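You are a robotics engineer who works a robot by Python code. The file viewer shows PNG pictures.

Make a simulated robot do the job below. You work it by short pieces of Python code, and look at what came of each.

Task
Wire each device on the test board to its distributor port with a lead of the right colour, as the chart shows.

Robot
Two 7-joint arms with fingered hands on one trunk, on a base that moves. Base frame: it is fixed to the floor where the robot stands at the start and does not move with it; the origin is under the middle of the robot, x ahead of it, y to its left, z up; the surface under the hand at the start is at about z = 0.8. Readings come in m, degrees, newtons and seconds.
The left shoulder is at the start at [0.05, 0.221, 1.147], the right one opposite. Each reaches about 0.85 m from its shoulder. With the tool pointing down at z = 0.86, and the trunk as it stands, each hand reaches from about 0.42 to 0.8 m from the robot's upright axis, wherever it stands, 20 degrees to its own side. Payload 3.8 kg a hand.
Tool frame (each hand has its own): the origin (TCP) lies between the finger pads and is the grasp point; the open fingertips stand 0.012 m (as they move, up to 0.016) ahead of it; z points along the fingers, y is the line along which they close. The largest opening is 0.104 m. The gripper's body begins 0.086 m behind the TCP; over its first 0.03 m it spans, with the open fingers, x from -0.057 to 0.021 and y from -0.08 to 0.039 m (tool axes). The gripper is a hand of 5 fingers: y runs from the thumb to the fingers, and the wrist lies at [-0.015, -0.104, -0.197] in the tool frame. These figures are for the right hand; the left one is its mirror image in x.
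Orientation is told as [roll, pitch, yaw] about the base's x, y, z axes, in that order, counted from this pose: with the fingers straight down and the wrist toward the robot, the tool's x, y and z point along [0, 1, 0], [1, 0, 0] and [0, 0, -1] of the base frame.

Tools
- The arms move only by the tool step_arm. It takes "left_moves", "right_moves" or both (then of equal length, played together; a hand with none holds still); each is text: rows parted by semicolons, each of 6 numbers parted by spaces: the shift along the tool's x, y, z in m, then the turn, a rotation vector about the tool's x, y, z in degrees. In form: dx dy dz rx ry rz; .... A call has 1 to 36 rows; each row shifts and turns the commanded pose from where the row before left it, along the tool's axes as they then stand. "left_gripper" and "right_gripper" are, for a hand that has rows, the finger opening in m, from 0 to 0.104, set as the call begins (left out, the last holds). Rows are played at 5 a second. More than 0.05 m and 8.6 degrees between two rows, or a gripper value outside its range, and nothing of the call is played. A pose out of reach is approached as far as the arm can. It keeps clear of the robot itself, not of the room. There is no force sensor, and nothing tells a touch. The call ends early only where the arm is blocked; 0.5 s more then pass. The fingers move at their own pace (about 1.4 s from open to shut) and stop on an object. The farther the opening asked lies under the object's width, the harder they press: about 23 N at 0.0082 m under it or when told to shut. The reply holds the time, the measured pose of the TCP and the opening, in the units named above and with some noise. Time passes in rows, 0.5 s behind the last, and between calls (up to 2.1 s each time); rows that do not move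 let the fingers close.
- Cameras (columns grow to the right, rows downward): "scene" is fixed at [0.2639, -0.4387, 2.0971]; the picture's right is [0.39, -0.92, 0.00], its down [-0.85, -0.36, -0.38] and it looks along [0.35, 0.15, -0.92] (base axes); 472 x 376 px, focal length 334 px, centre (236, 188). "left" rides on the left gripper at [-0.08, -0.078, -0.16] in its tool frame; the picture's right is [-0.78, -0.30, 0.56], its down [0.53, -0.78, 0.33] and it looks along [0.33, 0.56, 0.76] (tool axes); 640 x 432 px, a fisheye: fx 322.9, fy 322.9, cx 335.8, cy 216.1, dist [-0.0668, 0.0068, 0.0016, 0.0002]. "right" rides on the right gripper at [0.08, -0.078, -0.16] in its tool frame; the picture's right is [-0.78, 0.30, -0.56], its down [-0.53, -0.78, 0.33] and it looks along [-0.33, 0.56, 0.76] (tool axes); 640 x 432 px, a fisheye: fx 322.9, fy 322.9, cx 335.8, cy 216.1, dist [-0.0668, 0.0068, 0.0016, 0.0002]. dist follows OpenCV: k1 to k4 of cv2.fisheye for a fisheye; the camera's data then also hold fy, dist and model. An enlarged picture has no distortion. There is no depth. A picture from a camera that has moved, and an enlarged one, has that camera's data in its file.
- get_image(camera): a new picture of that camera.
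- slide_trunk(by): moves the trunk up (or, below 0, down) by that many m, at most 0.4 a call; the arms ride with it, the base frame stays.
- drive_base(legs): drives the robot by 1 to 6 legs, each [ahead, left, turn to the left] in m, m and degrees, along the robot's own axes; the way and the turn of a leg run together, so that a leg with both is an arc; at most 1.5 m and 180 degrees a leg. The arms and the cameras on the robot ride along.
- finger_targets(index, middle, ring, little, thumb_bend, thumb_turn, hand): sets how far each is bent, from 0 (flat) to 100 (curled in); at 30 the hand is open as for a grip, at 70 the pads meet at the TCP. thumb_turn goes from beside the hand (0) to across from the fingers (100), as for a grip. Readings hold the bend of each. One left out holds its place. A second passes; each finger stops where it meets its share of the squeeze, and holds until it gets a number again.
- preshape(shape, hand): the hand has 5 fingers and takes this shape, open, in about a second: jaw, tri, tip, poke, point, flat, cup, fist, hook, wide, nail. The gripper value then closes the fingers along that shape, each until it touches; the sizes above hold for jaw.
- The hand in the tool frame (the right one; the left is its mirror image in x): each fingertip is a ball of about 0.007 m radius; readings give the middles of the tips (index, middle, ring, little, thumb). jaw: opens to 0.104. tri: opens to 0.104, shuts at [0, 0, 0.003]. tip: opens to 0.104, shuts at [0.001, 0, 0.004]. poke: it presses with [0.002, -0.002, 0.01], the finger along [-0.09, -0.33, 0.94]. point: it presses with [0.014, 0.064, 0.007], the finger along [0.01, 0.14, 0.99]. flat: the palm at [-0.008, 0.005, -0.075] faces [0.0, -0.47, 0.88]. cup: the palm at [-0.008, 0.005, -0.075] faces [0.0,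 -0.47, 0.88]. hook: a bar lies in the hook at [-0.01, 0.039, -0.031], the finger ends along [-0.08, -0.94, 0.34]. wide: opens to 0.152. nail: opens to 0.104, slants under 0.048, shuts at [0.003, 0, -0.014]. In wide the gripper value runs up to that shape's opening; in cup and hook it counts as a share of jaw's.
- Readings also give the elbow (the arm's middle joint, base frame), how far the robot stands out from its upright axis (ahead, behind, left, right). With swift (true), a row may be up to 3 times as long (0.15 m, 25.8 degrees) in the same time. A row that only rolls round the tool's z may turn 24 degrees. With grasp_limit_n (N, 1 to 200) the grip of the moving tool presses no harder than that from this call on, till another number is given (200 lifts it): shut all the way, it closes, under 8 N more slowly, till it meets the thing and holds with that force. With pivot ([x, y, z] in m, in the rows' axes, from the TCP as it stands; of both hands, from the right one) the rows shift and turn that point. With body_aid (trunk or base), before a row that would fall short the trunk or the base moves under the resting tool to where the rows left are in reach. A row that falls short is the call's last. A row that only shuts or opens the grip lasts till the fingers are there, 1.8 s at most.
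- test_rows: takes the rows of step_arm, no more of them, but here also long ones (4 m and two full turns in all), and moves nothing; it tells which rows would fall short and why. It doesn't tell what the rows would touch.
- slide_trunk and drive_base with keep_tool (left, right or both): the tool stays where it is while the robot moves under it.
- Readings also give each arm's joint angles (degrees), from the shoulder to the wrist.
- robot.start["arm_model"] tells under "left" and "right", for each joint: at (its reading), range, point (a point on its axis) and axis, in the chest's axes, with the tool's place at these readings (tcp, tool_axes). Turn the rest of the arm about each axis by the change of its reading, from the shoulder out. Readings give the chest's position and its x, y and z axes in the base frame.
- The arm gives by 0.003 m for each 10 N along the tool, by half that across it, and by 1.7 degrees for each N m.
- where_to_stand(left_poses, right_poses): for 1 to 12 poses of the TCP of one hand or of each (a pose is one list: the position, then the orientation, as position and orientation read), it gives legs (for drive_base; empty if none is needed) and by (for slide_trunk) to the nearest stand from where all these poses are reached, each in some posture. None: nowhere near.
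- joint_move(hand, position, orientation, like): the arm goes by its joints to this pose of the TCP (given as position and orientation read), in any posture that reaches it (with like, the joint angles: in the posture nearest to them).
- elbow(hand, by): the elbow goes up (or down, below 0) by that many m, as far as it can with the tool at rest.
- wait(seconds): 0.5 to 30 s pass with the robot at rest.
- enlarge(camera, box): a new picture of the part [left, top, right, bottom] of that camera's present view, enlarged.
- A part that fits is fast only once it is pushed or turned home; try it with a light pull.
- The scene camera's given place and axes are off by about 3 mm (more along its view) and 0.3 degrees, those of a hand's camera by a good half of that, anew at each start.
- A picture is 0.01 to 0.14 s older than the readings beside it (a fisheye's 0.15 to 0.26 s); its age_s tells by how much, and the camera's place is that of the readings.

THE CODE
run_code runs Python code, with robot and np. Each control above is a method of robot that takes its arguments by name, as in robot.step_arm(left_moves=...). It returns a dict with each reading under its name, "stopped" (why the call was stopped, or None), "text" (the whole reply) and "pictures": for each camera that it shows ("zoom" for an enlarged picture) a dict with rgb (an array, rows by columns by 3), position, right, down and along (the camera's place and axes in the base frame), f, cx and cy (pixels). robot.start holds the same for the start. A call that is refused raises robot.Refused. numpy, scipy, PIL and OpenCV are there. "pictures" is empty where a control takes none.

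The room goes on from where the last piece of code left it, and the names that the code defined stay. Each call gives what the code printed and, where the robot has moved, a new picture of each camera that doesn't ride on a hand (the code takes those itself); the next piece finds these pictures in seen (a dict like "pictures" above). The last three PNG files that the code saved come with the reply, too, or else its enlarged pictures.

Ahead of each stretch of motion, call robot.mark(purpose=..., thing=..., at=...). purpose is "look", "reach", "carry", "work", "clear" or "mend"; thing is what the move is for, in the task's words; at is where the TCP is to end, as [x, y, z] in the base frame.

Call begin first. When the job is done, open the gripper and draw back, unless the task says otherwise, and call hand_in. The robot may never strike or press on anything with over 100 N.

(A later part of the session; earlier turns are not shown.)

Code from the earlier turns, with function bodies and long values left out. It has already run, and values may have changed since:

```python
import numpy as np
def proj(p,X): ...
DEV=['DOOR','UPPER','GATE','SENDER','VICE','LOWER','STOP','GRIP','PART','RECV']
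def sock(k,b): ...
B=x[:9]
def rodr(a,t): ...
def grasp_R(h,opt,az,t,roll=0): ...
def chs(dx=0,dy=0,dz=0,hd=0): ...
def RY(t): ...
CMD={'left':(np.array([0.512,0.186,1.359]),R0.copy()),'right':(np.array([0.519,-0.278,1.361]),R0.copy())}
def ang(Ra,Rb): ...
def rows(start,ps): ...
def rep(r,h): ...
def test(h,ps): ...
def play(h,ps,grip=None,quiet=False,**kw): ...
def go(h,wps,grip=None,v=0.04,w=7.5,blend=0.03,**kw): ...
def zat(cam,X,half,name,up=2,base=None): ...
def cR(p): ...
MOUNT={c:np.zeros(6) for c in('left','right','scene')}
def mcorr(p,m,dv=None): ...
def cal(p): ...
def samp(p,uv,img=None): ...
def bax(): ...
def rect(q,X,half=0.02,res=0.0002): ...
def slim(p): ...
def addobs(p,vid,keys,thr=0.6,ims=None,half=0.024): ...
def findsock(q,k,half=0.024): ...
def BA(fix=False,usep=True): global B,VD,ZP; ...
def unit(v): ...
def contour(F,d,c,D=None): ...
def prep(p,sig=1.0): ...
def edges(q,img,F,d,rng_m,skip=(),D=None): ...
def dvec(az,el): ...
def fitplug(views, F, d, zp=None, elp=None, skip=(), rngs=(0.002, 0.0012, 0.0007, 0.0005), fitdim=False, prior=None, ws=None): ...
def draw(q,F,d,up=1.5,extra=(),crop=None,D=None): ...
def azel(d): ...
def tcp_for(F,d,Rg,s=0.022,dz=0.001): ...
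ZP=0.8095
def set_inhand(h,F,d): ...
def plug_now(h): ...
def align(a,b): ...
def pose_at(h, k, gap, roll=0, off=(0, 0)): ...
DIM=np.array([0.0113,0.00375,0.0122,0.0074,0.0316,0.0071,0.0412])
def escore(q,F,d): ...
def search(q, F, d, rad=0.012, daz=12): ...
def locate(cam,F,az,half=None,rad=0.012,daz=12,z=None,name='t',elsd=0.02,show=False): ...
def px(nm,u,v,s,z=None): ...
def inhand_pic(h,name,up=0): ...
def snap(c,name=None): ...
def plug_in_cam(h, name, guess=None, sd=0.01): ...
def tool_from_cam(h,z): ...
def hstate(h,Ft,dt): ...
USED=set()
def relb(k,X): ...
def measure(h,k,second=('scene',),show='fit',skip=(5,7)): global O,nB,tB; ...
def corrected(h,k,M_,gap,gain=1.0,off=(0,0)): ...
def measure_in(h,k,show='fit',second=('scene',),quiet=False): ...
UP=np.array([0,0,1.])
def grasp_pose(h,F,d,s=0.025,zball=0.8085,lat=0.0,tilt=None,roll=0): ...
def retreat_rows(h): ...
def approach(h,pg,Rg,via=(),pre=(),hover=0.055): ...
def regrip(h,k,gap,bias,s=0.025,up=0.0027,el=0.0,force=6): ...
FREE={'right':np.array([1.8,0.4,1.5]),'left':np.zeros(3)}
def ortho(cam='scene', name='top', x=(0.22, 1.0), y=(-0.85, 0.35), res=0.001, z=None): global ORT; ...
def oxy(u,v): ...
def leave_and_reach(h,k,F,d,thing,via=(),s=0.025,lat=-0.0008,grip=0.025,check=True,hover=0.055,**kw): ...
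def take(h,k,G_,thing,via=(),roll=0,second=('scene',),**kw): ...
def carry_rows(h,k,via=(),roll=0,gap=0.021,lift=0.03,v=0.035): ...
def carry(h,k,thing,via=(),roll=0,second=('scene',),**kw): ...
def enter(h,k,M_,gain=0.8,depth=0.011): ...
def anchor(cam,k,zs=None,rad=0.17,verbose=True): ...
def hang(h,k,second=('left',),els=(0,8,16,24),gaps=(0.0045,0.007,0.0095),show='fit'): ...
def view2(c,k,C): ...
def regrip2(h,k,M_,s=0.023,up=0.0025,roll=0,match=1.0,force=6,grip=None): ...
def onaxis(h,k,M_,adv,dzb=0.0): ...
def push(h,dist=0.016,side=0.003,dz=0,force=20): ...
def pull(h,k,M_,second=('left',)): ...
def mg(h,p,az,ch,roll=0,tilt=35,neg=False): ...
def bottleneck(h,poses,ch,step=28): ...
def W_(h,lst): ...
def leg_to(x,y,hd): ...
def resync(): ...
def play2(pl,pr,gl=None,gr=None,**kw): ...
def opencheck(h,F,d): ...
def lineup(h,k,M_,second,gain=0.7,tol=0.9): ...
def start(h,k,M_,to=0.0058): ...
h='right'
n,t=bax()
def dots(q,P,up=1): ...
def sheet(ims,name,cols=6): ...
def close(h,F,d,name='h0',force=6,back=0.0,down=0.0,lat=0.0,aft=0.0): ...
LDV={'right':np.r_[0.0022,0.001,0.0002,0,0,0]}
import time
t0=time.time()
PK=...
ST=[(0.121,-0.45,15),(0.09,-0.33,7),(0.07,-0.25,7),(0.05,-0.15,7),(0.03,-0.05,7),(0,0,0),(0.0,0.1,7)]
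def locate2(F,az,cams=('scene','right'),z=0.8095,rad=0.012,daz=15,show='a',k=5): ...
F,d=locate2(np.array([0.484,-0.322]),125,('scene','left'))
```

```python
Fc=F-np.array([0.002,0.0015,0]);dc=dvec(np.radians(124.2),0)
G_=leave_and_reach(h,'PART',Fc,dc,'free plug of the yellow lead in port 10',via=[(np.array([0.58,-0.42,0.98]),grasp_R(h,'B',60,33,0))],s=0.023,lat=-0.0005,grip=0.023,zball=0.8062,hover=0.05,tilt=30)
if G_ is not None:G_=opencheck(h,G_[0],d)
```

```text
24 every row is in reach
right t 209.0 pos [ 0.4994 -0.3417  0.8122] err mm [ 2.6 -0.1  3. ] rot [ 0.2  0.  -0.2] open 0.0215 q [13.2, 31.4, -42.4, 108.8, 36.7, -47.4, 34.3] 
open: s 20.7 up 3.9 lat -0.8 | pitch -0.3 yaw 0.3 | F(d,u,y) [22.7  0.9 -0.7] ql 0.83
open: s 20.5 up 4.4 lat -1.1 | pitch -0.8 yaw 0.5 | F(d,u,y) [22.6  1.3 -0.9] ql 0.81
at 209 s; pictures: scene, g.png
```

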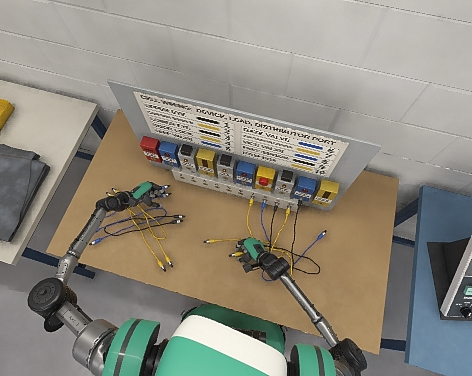

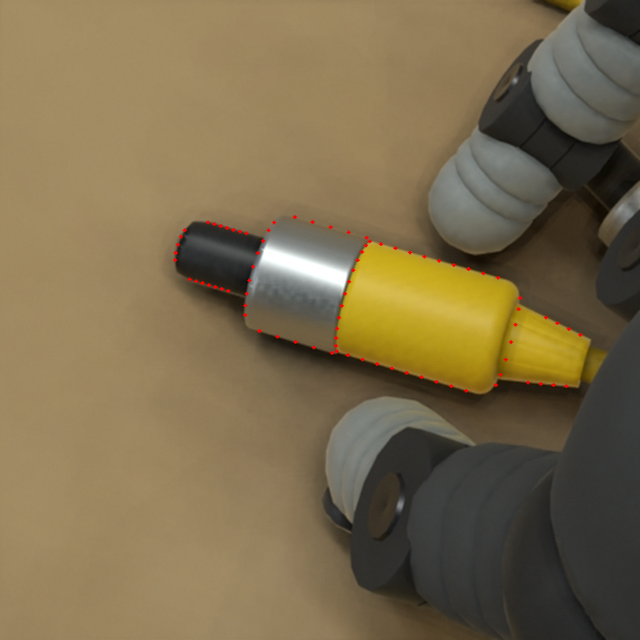

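```python
o=close(h,*G_,down=-0.0012,aft=0.0018,lat=-0.0003)
```

```text
0.0087 [0.0006, 0.0115, 0.0046] [0.0023, -0.0129, 0.0034]
right t 211.8 pos [ 0.4987 -0.3427  0.8296] err mm [ 1.2  0.6 -0. ] rot [ 0.1  0.1 -0.2] open 0.0067 q [13.4, 32.1, -41.6, 111.8, 36.5, -50.2, 35.9] 
s 21.7 up 3.6 lat -1.6 | pitch -1.2 yaw -3.4 | F(d,u,y) [23.7  0.3 -2.8] ql 0.61 [0.0008, 0.0108, 0.0054] [0.0005, -0.014, 0.0035]
at 212 s; pictures: scene, g.png
```

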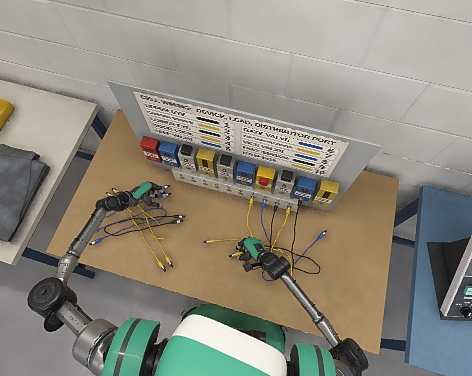

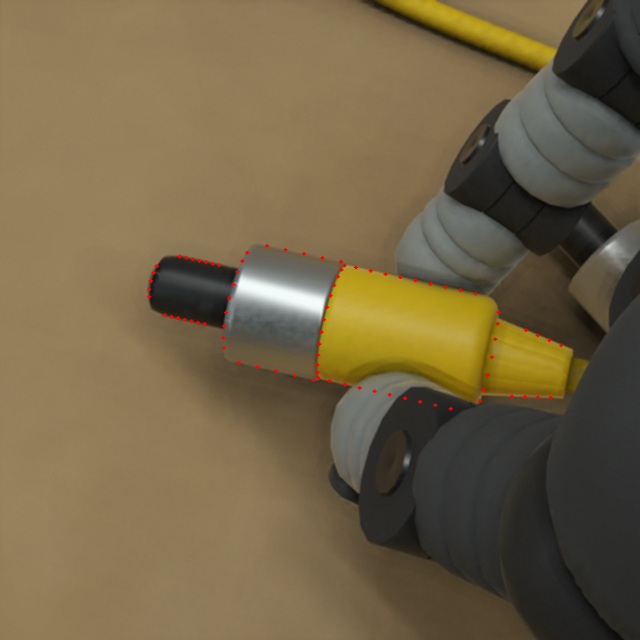

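```python
M_=carry(h,'STOP','yellow plug',via=[(np.array([0.55,-0.36,0.91]),grasp_R(h,'B',70,33,0))],roll=0,second=('left',),lift=0.025,v=0.03)
```

```text
22 every row is in reach
right t 216.8 pos [ 0.685  -0.3495  0.9646] err mm [ 2.3 -0.3 -0.8] rot [-0.   0.1  0. ] open 0.0066 q [44.2, -14.4, -37.8, 68.8, -38.0, -114.1, 135.7] 
right anchor ['STOP', 'LOWER', 'GRIP', 6] [2.1 1.8 1.3] [-0.02  0.09  0.05] cost 0.8
mono ring [-20.1  -2.5   3.6] tip [-8.9 -3.6  4.8] az/el [-5.9  6.2] ql 0.50
left anchor ['STOP', 'LOWER', 'GRIP', 6, 'VICE'] [-0.  -1.5  1.6] [-0.05  0.06  0.03] cost 2.2
both ring [-19.6  -2.3   4.2] tip [-8.6 -3.   6.2] az/el [-3.7 10.6] ql 0.49
s 22.8 up 4.6 lat -1.6 | pitch 9.5 yaw 0.5 | F(d,u,y) [23.8  5.5 -1.4]
at 219 s; pictures: scene, fit.png
```

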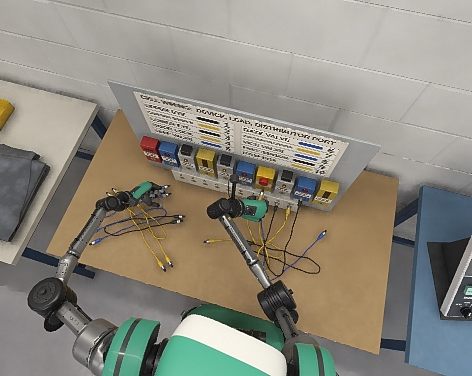

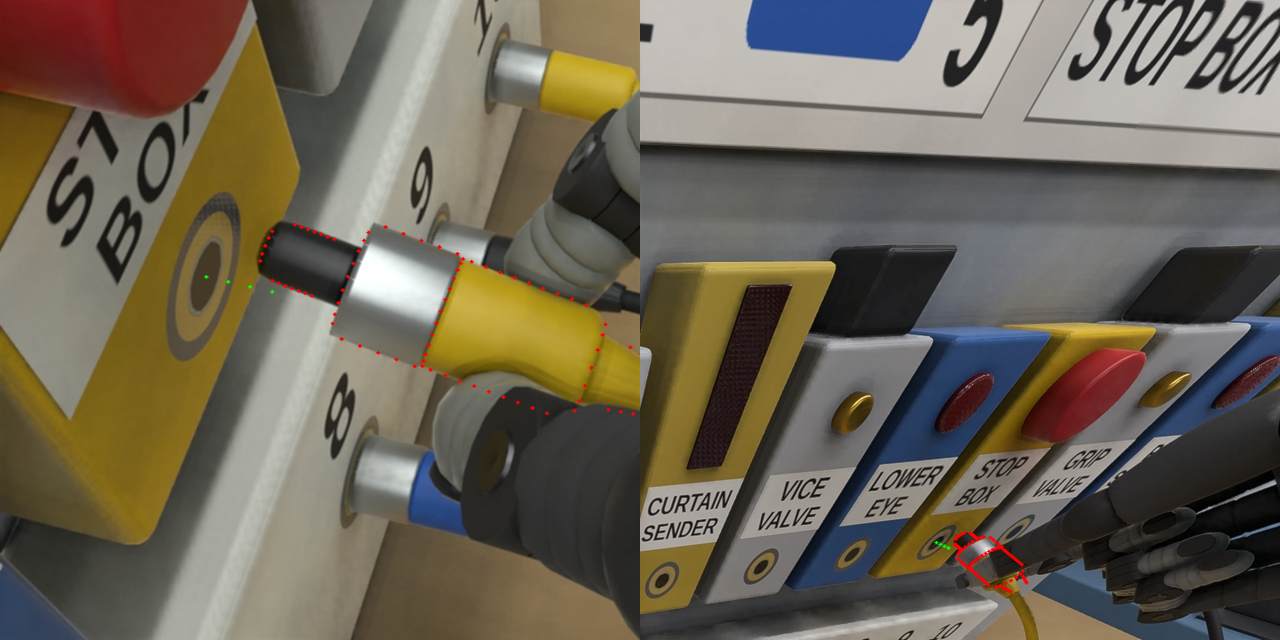

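```python
M_=lineup(h,'STOP',M_,('left',),gain=0.6);fr=relb('STOP',M_[2][0])-relb('STOP',CMD[h][0]);print('tool-cmd',fr);FREE[h]=fr
```

```text
right anchor ['LOWER', 'GRIP', 6] [1.1 2.  1.2] [ 0.01 -0.    0.12] cost 0.2
mono ring [-13.8   0.9   1.2] tip [-2.7  0.9  3.6] az/el [ 0.3 12.4] ql 0.62
left anchor ['LOWER', 6, 'VICE'] [-0.1 -1.3  1.8] [-0.06  0.07  0.02] cost 0.0
both ring [-13.6   0.4   0. ] tip [-2.6  0.4  2.4] az/el [ 0.1 12.3] ql 0.54
s 23.9 up 2.2 lat -0.7 | pitch 17.5 yaw -1.1 | F(d,u,y) [24.1  6.5 -1.1]
right anchor ['LOWER', 'GRIP', 6] [1.1 1.5 0.7] [0.05 0.01 0.09] cost 0.1
mono ring [-14.4   0.6  -0.6] tip [-3.4  0.7  2. ] az/el [ 0.7 13.5] ql 0.60
left anchor ['LOWER', 6, 'VICE'] [ 0.  -1.4  1.6] [-0.05  0.06  0.01] cost 0.0
both ring [-14.2  -0.2  -2.4] tip [-3.2 -0.2 -0.1] az/el [-0.1 12. ] ql 0.49
s 23.8 up 2.2 lat -0.9 | pitch 17.1 yaw -0.8 | F(d,u,y) [24.   6.3 -1.2]
tool-cmd [ 3.6295  0.8026 -0.0179]
at 224 s; pictures: scene, fit.png
```

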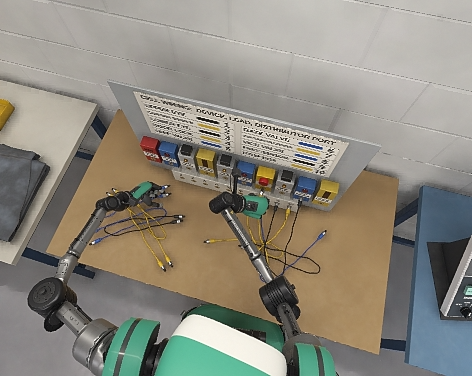

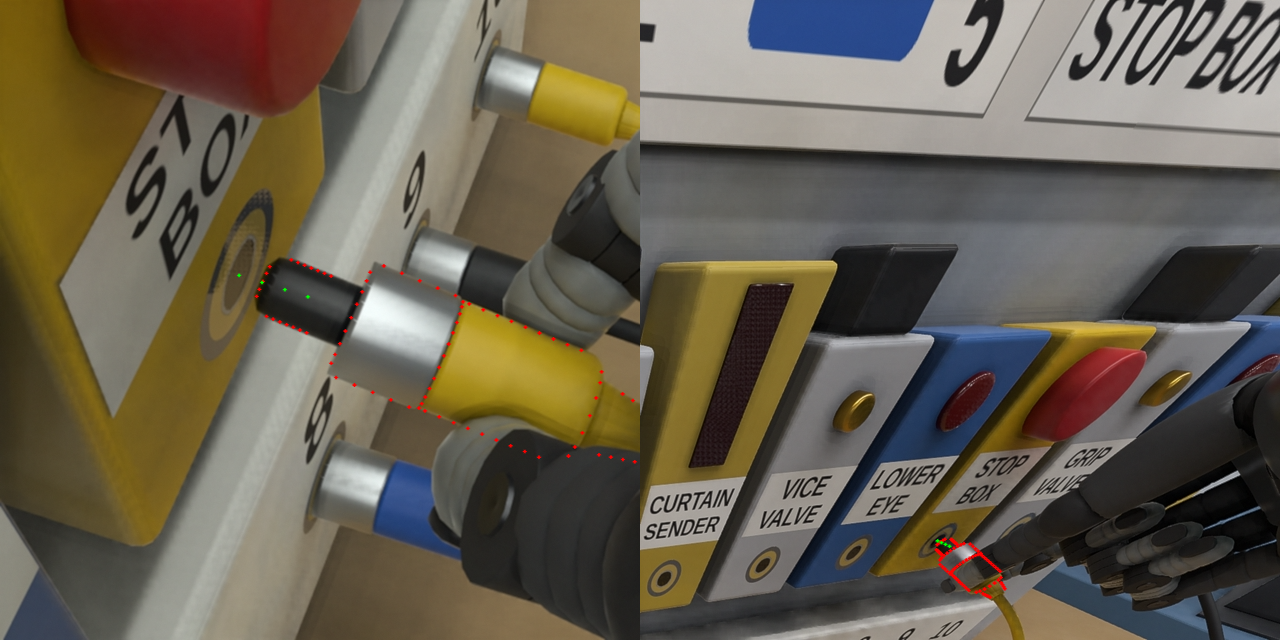

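```python
def start2(h,k,M_,to=0.006):
    # tip into the mouth, then swing the tail onto the axis while advancing
    F_,d_,(pt,Rt)=M_;n,t=bax();X=sock(k,B);tip=F_+DIM[0]*d_;c=pt+Rt@np.array([0,0,0.0035]);s=(F_-c)@d_;G=F_-s*d_;p1,R1_=CMD[h]
    a=X-tip;b=(X-(to+s)*n)-G
    ps=[p1+a-0.001*n,p1+a+0.0024*n,p1+0.5*(a+0.0024*n)+0.5*b,p1+b,p1+b,p1+b]
    return play(h,[(p,R1_) for p in ps],quiet=True)
start2(h,'STOP',M_);M_=hang(h,'STOP',('left',),els=(0,8),gaps=(0.0045,0.007,0.0095))
```

```text
ring [-8.5 -0.2 -0.7] az/el [1.6 3.9] ql 0.54 s 21.8 up 1.9 lat -0.6 | pitch 9.1 yaw -2.7 | F(d,u,y) [23.2  2.5 -1.6] | tool-cmd [ 2.9  0.4 -1.9]
at 225 s; pictures: scene, fit.png
```

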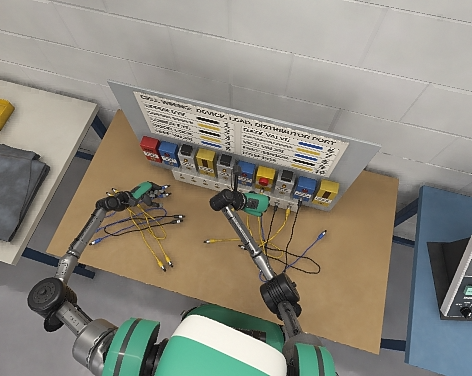

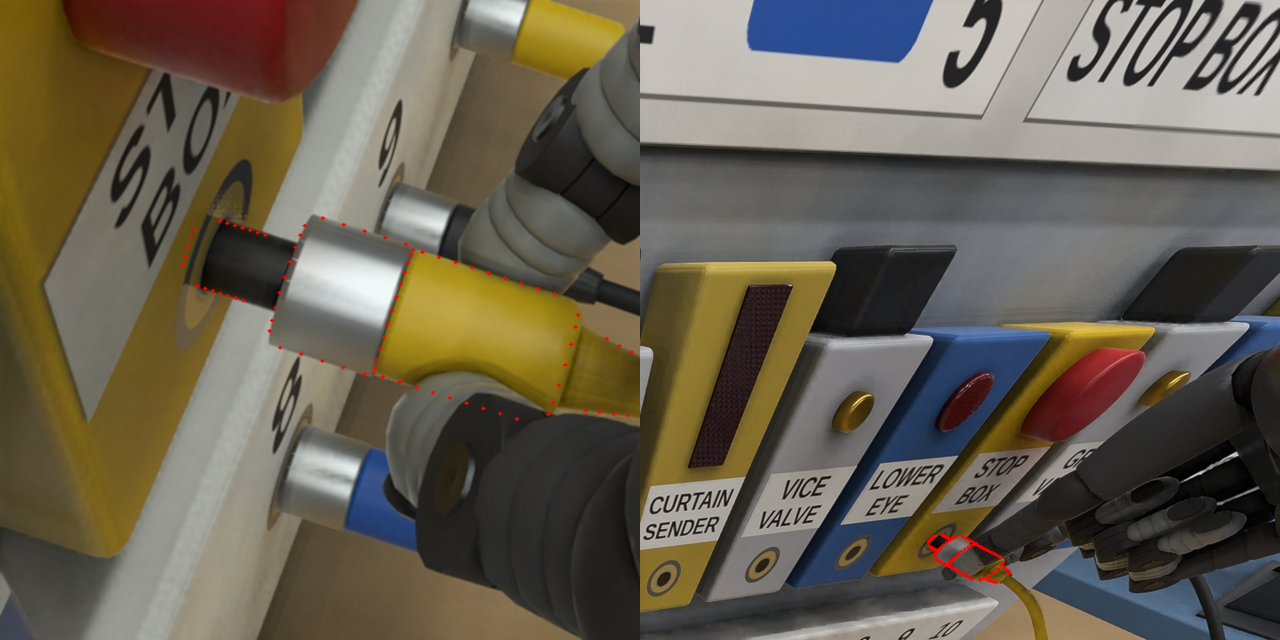

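```python
r=push(h,0.0163,0.0058,0.0018,20)
M_=hang(h,'STOP',('left',),els=(0,),gaps=(0,0.002,0.0045))
if relb('STOP',M_[0])[0]>-0.8:M2=pull(h,'STOP',M_,('left',));print(USED)
```

```text
right t 226.7 pos [ 0.7069 -0.3413  0.97  ] err mm [-4.3 -2.8  0.1] rot [-0.2  0.4 -0.5] open 0.0063 q [56.4, -12.6, -43.0, 56.4, -20.4, -114.4, 137.0] 
right anchor ['LOWER'] [1.2 1.6 0.8] [-0.02  0.03  0.02] cost 0.1
ring [-0.3  0.1 -0.2] az/el [-2.9 -3.3] ql 0.37 s 19.5 up 0.9 lat 1.9 | pitch 2.4 yaw 1.3 | F(d,u,y) [21.4 -1.2  2.3] | tool-cmd [-3.  -1.1  0.4]
right t 227.8 pos [ 0.7042 -0.342   0.9688] err mm [ 3.8 -0.3 -1.3] rot [-0.1  0.  -0.1] open 0.0063 q [53.7, -12.5, -41.5, 60.3, -23.9, -115.1, 135.5] 
right anchor ['LOWER'] [0.7 2.2 0.7] [0.02 0.06 0.03] cost 0.2
ring [-0.3  0.3 -0.1] az/el [-2.3 -0.6] ql 0.40 s 21.7 up 1.4 lat 1.0 | pitch 4.5 yaw 1.2 | F(d,u,y) [23.5  0.3  1.4] | tool-cmd [ 5.8 -0.  -1.2]
HOLDS
{7, 8, 9, 10, 'STOP', 'PART'}
at 228 s; pictures: scene, fit.png, a.png
```

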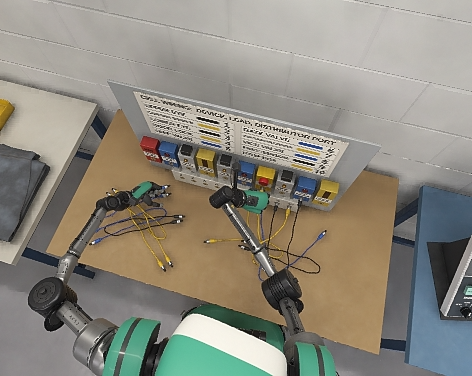

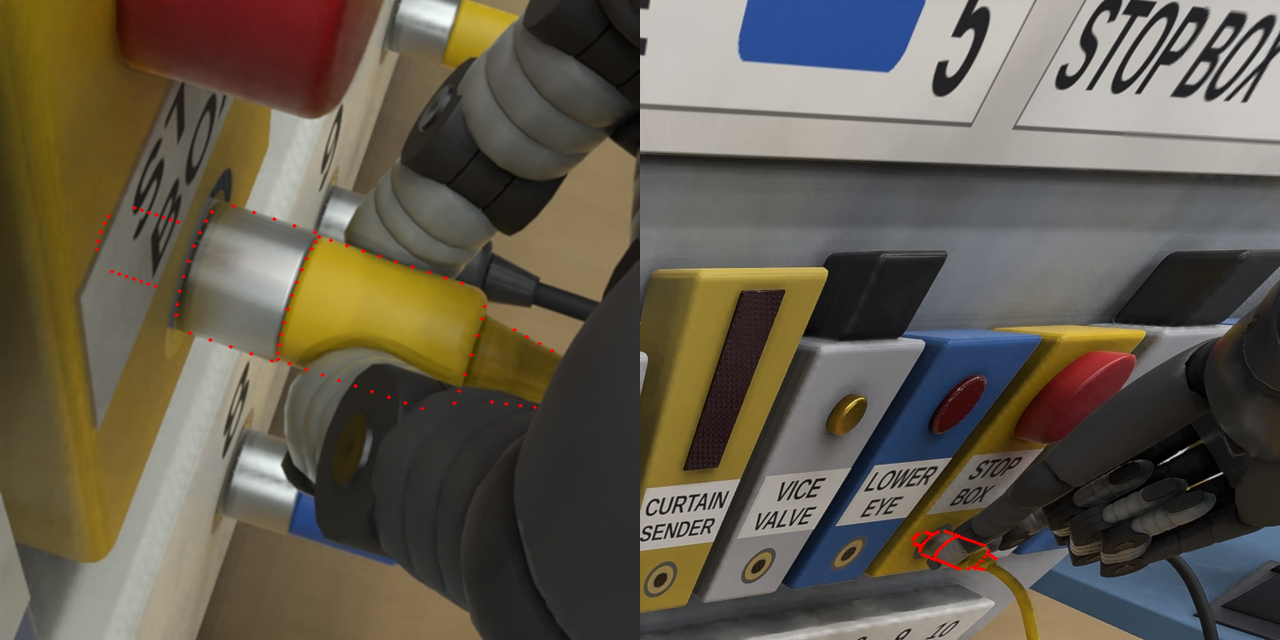

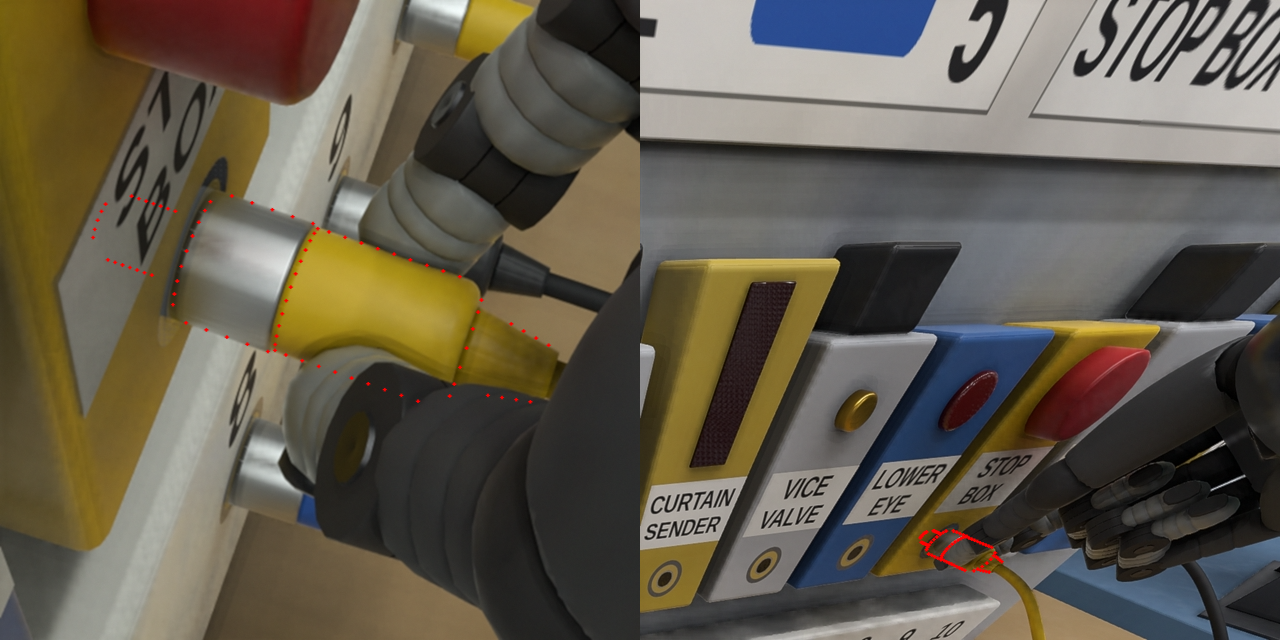

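```python
F,d=locate2(np.array([0.4956,-0.2064]),119,('scene','left'))
Fc=np.r_[F[:2]-[0.002,0.0015],ZP];dc=dvec(np.arctan2(d[1],d[0]),0)
G_=leave_and_reach(h,'STOP',Fc,dc,'free plug of the yellow lead in port 7',via=[(np.array([0.58,-0.29,0.98]),grasp_R(h,'B',55,33,0))],s=0.0245,lat=-0.0005,grip=0.023,zball=0.8062,hover=0.05,tilt=32)
```

```text
scene F [ 0.4954 -0.2067  0.8095] [119.    0.3] ql 0.87
left anchor [5, 4, 6, 3, 'VICE', 'LOWER', 'SENDER', 2, 'GATE', 1, 'UPPER'] [-0.6 -1.3  1.2] [ 0.08 -0.    0.04] cost 0.5
F [ 0.4953 -0.2067  0.8099] [119.4   1.2] ql 0.77
24 right hand would fall short: row 4 (row 4: the arm would meet the robot's body; short by 0.029 m and 1.0 degrees; another posture of the arm reaches the last pose; with body_aid the robot looks for a place from which the rows are in reach)
right fingertips at the last pose, as now bent (base frame): [[0.515, -0.223, 0.805], [0.524, -0.266, 0.855], [0.531, -0.282, 0.851], [0.536, -0.294, 0.849], [0.495, -0.235, 0.807]]
at 228 s; pictures: scene, a.png
```

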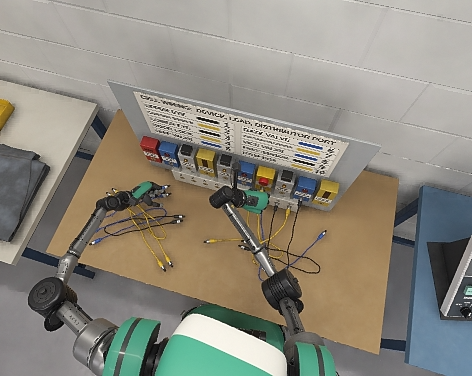

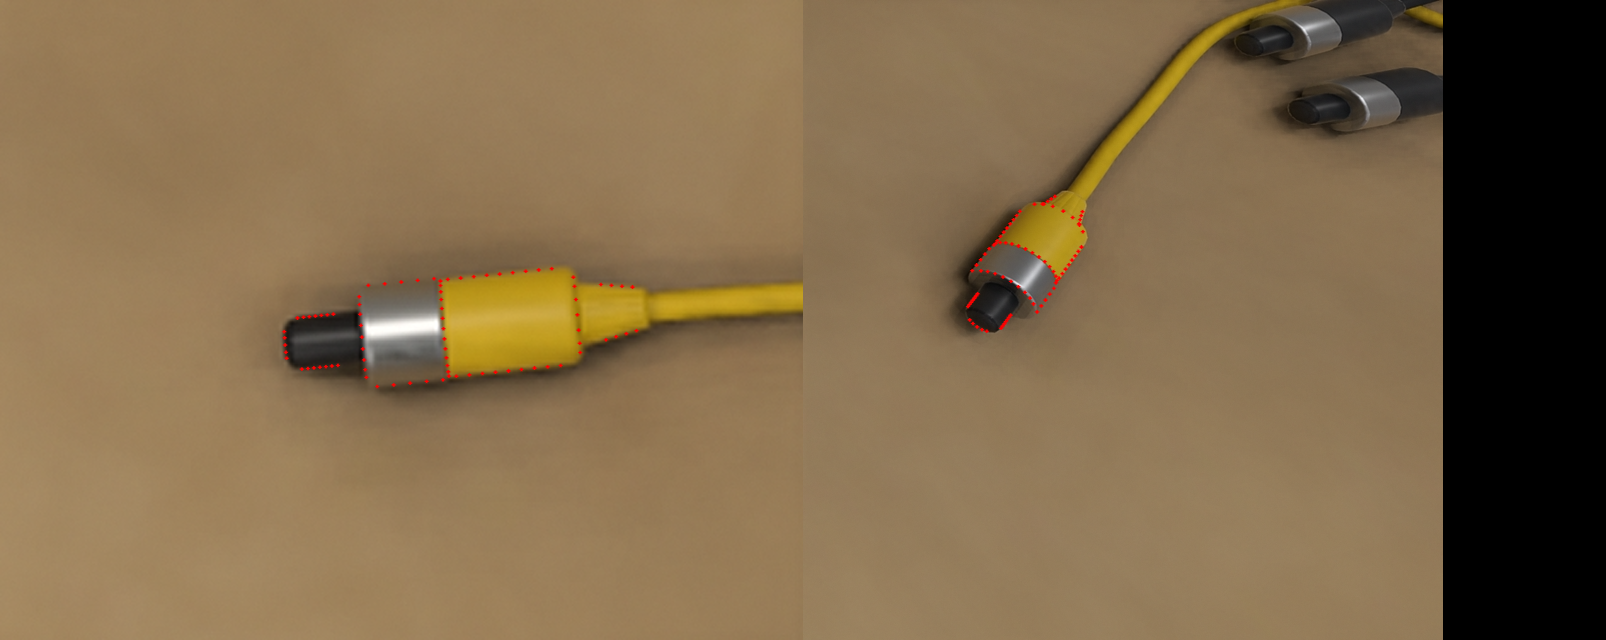

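```python
RET=[0.035,0.05,0.0,15]
def retreat_rows(h):
    p,R=CMD[h];n,t=bax();sg=1 if h=='right' else -1
    return [(p,R),(p-0.001*n+0.002*UP,R)],(p-RET[0]*n+RET[1]*UP-sg*RET[2]*t,rodr([0,0,1],np.radians(sg*RET[3]))@R)
RET=[0.032,0.042,0.004,16]
G_=leave_and_reach(h,'STOP',Fc,dc,'free plug of the yellow lead in port 7',via=[(np.array([0.59,-0.31,0.985]),grasp_R(h,'B',60,33,0))],s=0.0245,lat=-0.0005,grip=0.023,zball=0.8062,hover=0.05,tilt=32)
```

```text
22 every row is in reach
right t 233.2 pos [ 0.5064 -0.2287  0.8121] err mm [0.6 2.7 2.9] rot [ 0.8 -0.1  0.1] open 0.0228 q [30.5, 19.5, -60.4, 94.2, 24.6, -44.2, 57.4] 
open: s 20.3 up 1.9 lat 0.5 | pitch 1.8 yaw 1.1 | F(d,u,y) [22.2 -0.4  0.9] ql 0.86
at 233 s; pictures: scene, g.png
```

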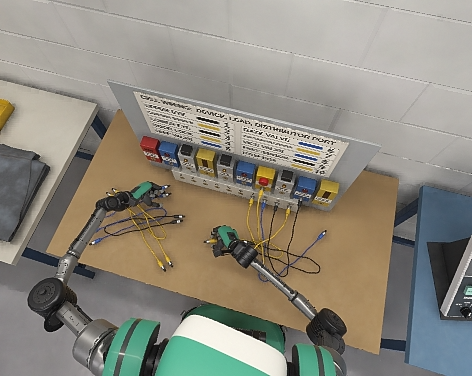

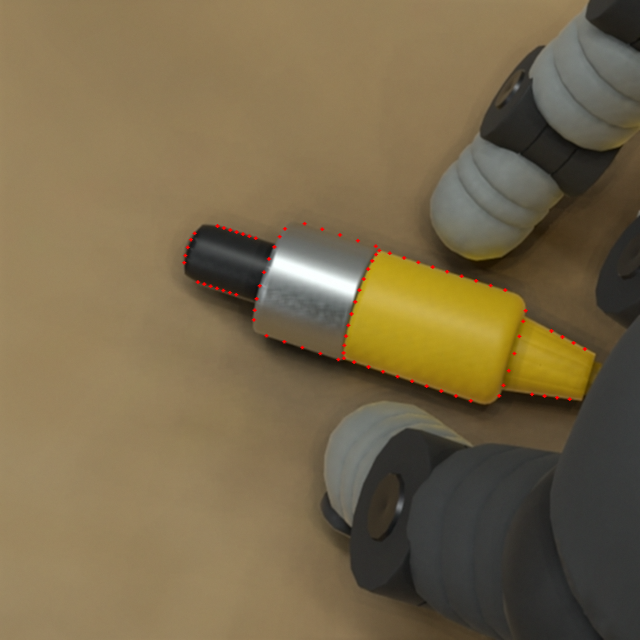

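```python
o=close(h,*G_,down=0.0,aft=0.002,lat=0.0)
ortho(x=(0.35,0.8),y=(-0.75,-0.1),res=0.0005,name='top')
```

```text
0.0068 [0.0012, 0.0099, 0.0049] [0.0019, -0.0133, 0.0017]
right t 236.0 pos [ 0.5073 -0.2345  0.8276] err mm [ 0.5 -1.3 -0.6] rot [ 0.2  0.  -0. ] open 0.0068 q [30.9, 20.4, -59.6, 97.3, 25.1, -47.2, 57.8] 
s 20.8 up 1.7 lat -2.4 | pitch 1.7 yaw -0.8 | F(d,u,y) [22.7 -0.6 -2.7] ql 0.63 [0.0012, 0.0099, 0.0049] [0.0002, -0.0138, 0.0026]
at 236 s; pictures: scene, g.png, top.png
```

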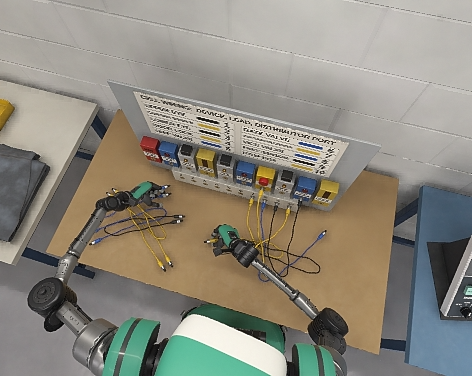

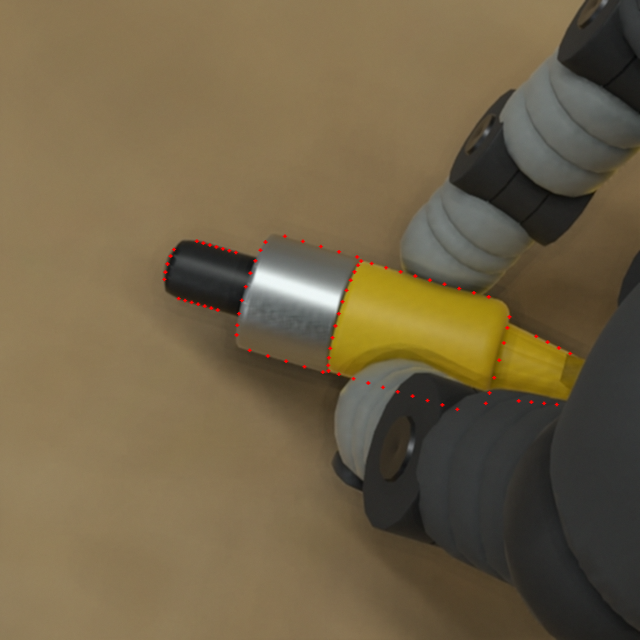

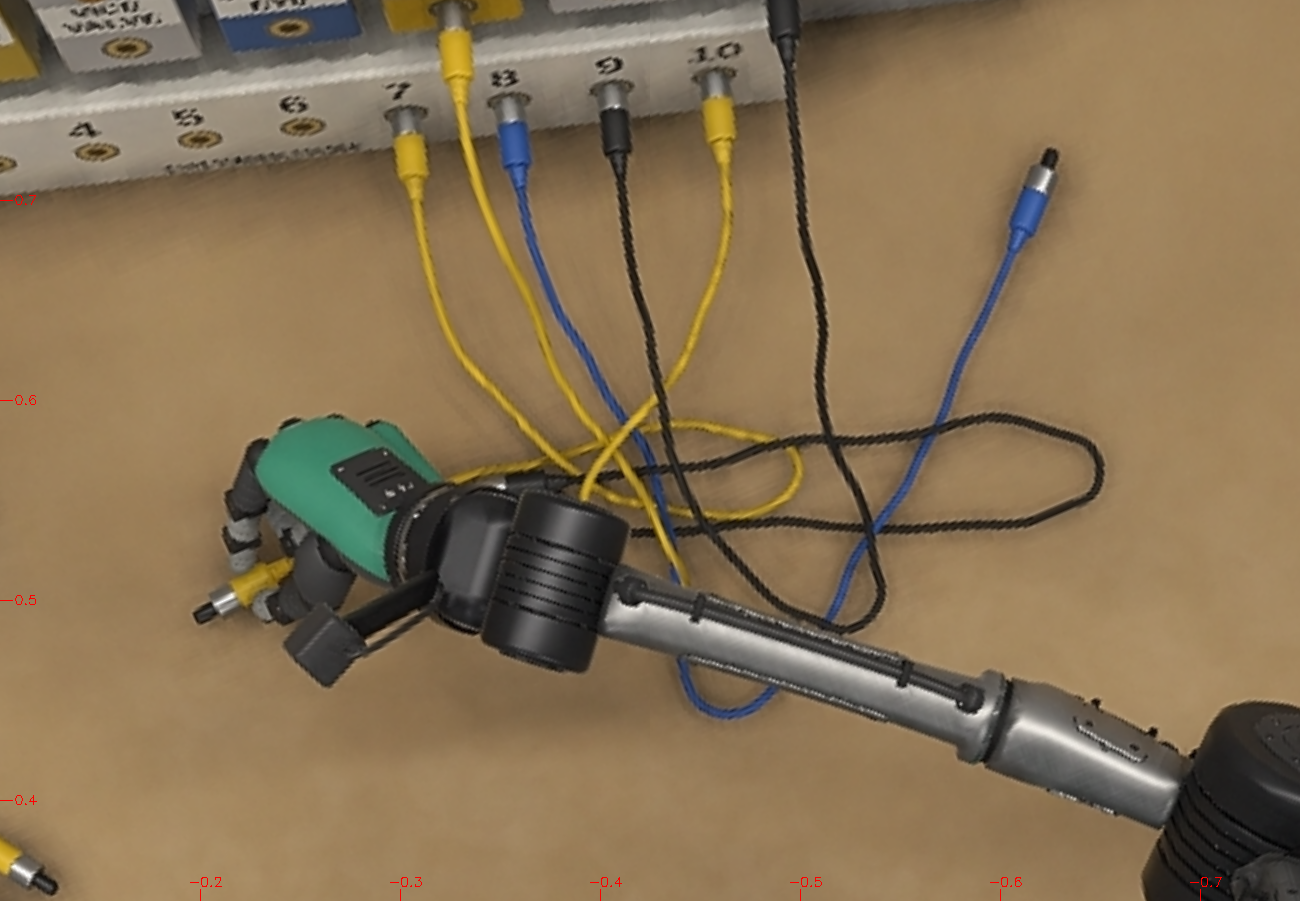

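```python
via=[(np.array([0.445,-0.125,0.87]),CMD[h][1]),(np.array([0.47,-0.2,0.945]),grasp_R(h,'B',95,33,0)),(np.array([0.53,-0.39,0.975]),grasp_R(h,'B',50,35,0)),(np.array([0.615,-0.555,0.975]),grasp_R(h,'B',12,35,0))]
M_=carry(h,'RECV','yellow plug',via=via,roll=0,second=('scene',),lift=0.012,v=0.035)
```

```text
25 every row is in reach
right t 241.5 pos [ 0.7114 -0.5638  0.9655] err mm [ 1.1  0.6 -2. ] rot [0.3 0.  0.1] open 0.0001 q [26.6, 8.9, -19.7, 103.1, -33.3, -108.6, 112.1] 
LOST
at 242 s; pictures: scene
```

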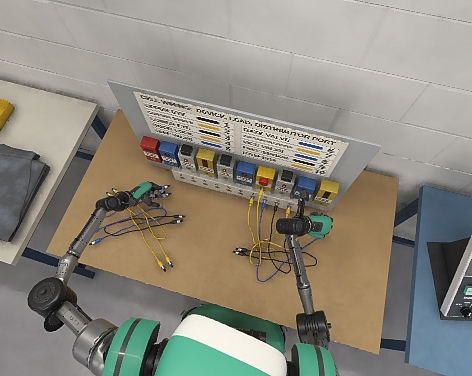

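```python
ortho(x=(0.35,0.8),y=(-0.75,-0.1),res=0.0005,name='top');snap('right','r0');z=zat('left',np.array([0.58,-0.4,0.83]),60,'l1',1.5)
```

```text
at 244 s; pictures: top.png, r0.png, l1.png
```

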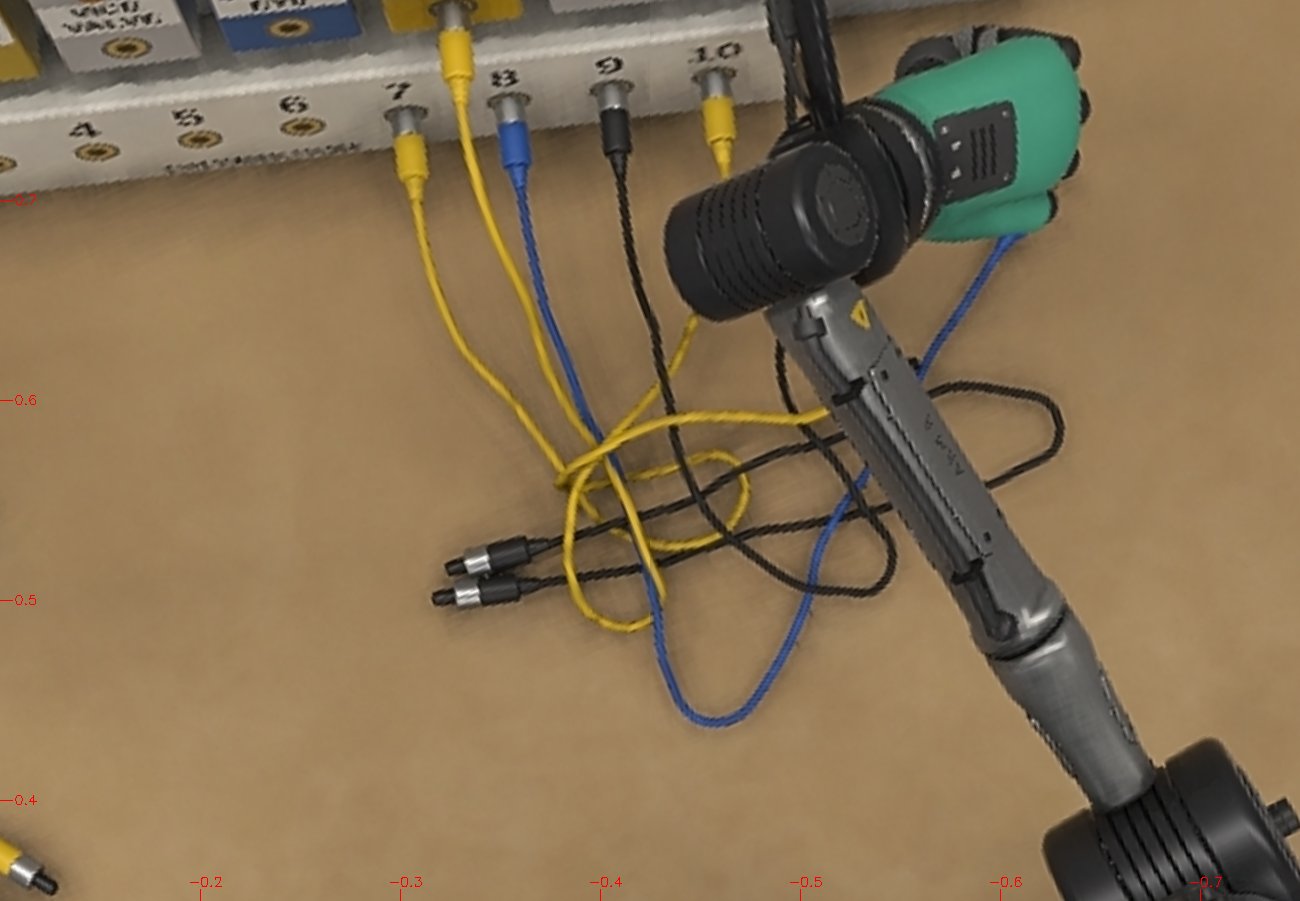

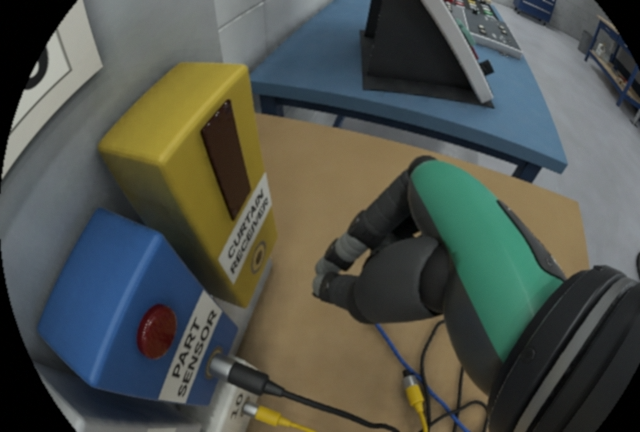

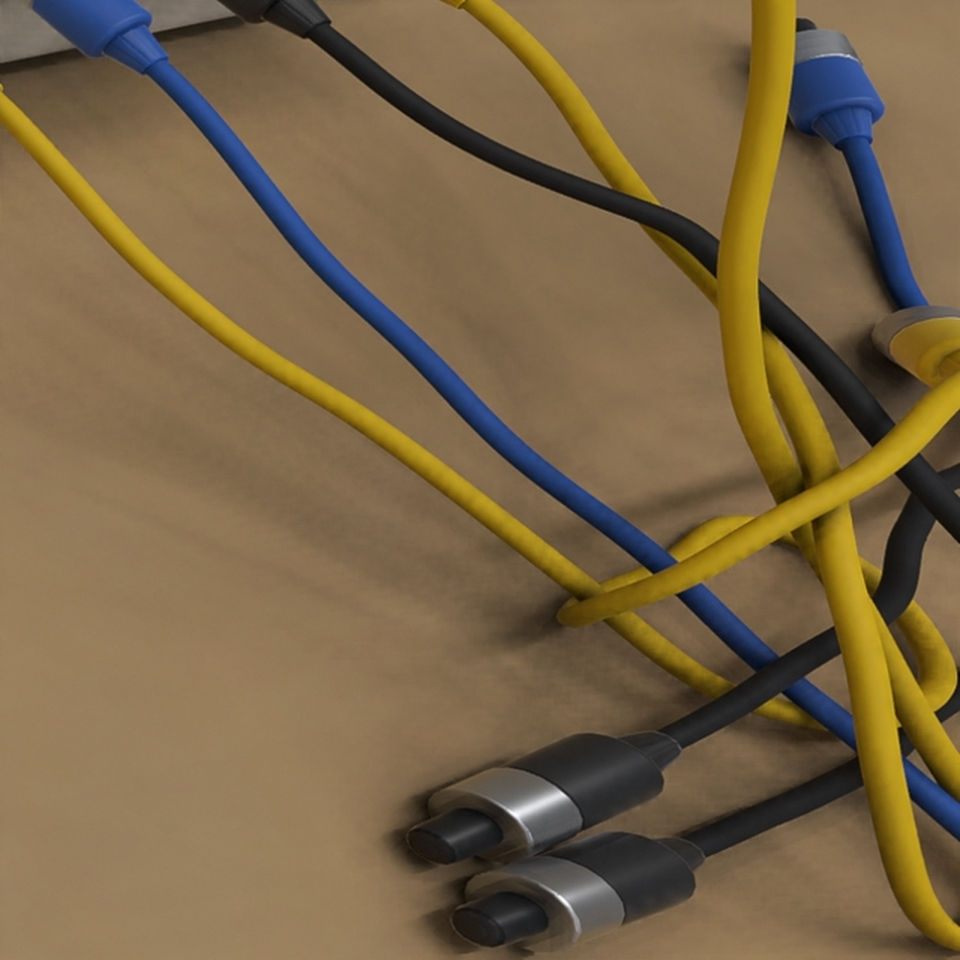

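```python
ortho(x=(0.27,0.7),y=(-0.17,0.33),res=0.0004,name='top')
z=zat('scene',np.array([0.45,0.08,0.81]),36,'s1',2)
import os;print([f for f in os.listdir('.') if f.endswith('.png')][:80])
```

```text
['l1.png', 's3.png', 'r3.png', 'r1.png', 'r.png', 'fit.png', 'l2.png', 'a.png', 'l3.png', 'lh.png', 'g.png', 'top.png', 's4.png', 'psc.png', 'socks.png', 'c.png', 'scene.png', 's2.png', 's1.png', 'l0.png', 'l.png', 'pr.png', 'i2.png', 'pl.png', 'sh.png', 'l4.png', 'r4.png', 'left.png', 'r2.png', 'r0.png', 'b.png', 'right.png']
at 244 s; pictures: top.png, s1.png
```

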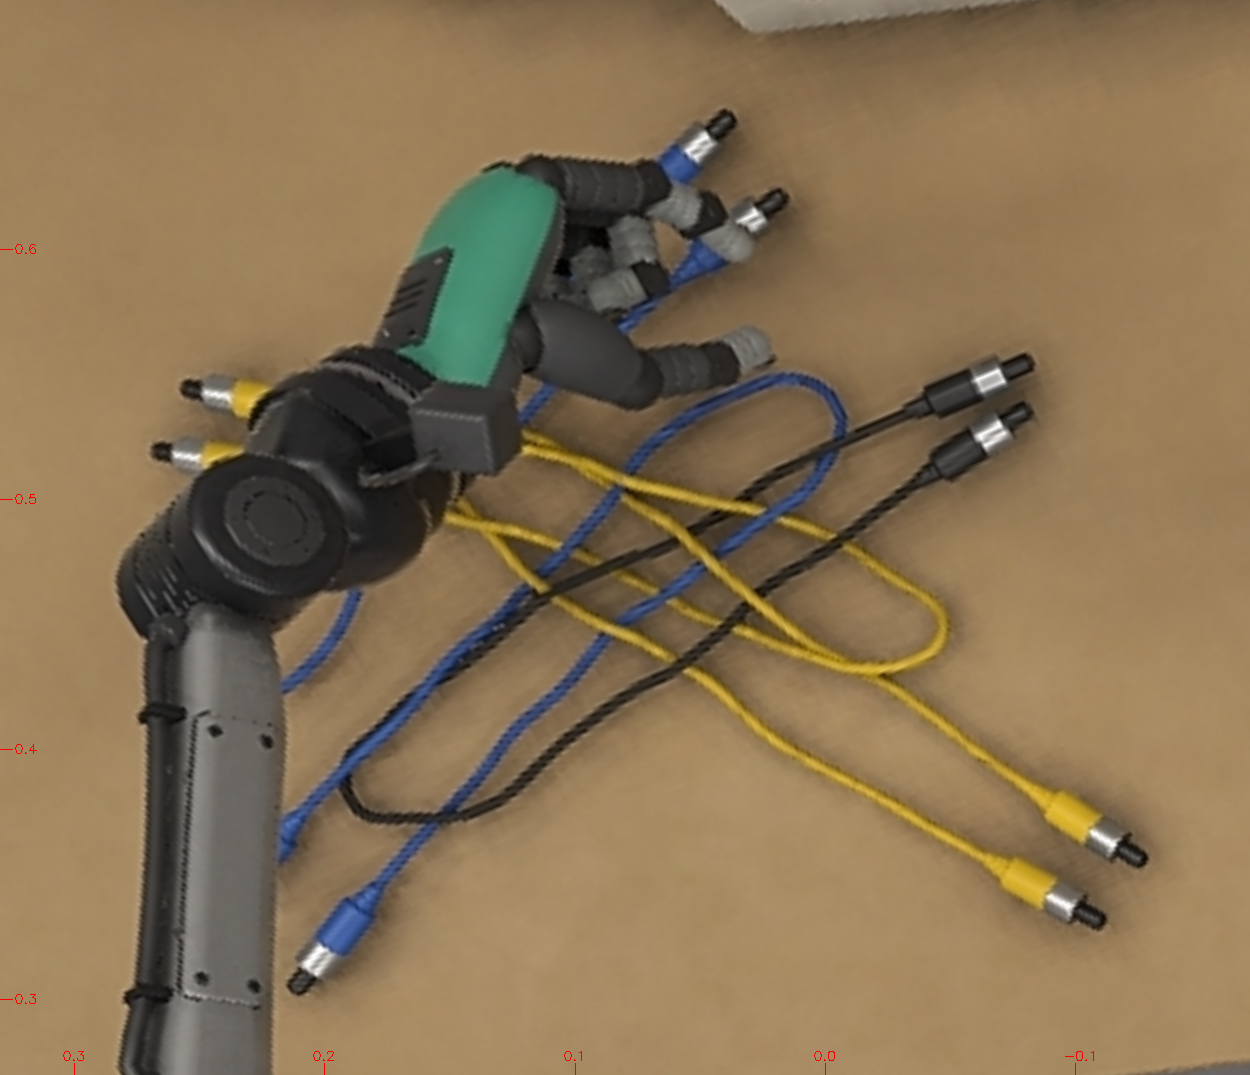

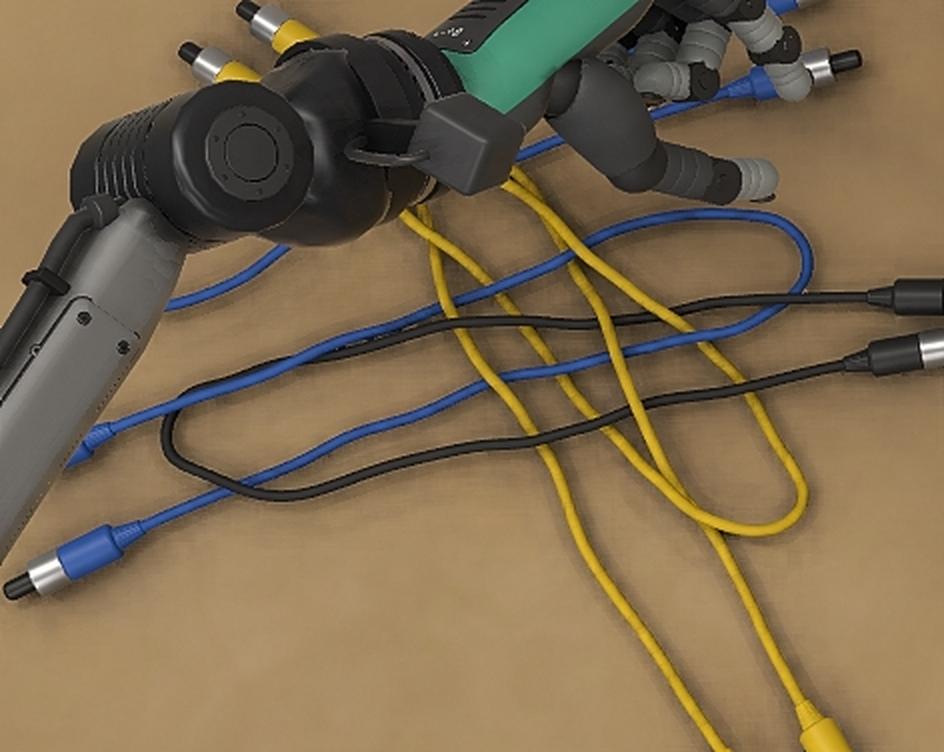

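```python
z=zat('scene',np.array([0.48,0.05,0.81]),22,'s1',2.4)
z=zat('scene',np.array([0.40,0.16,0.81]),18,'s2',2.0)
z=zat('left',np.array([0.49,0.04,0.81]),110,'l1',1.7)
```

```text
at 244 s; pictures: s1.png, s2.png, l1.png
```

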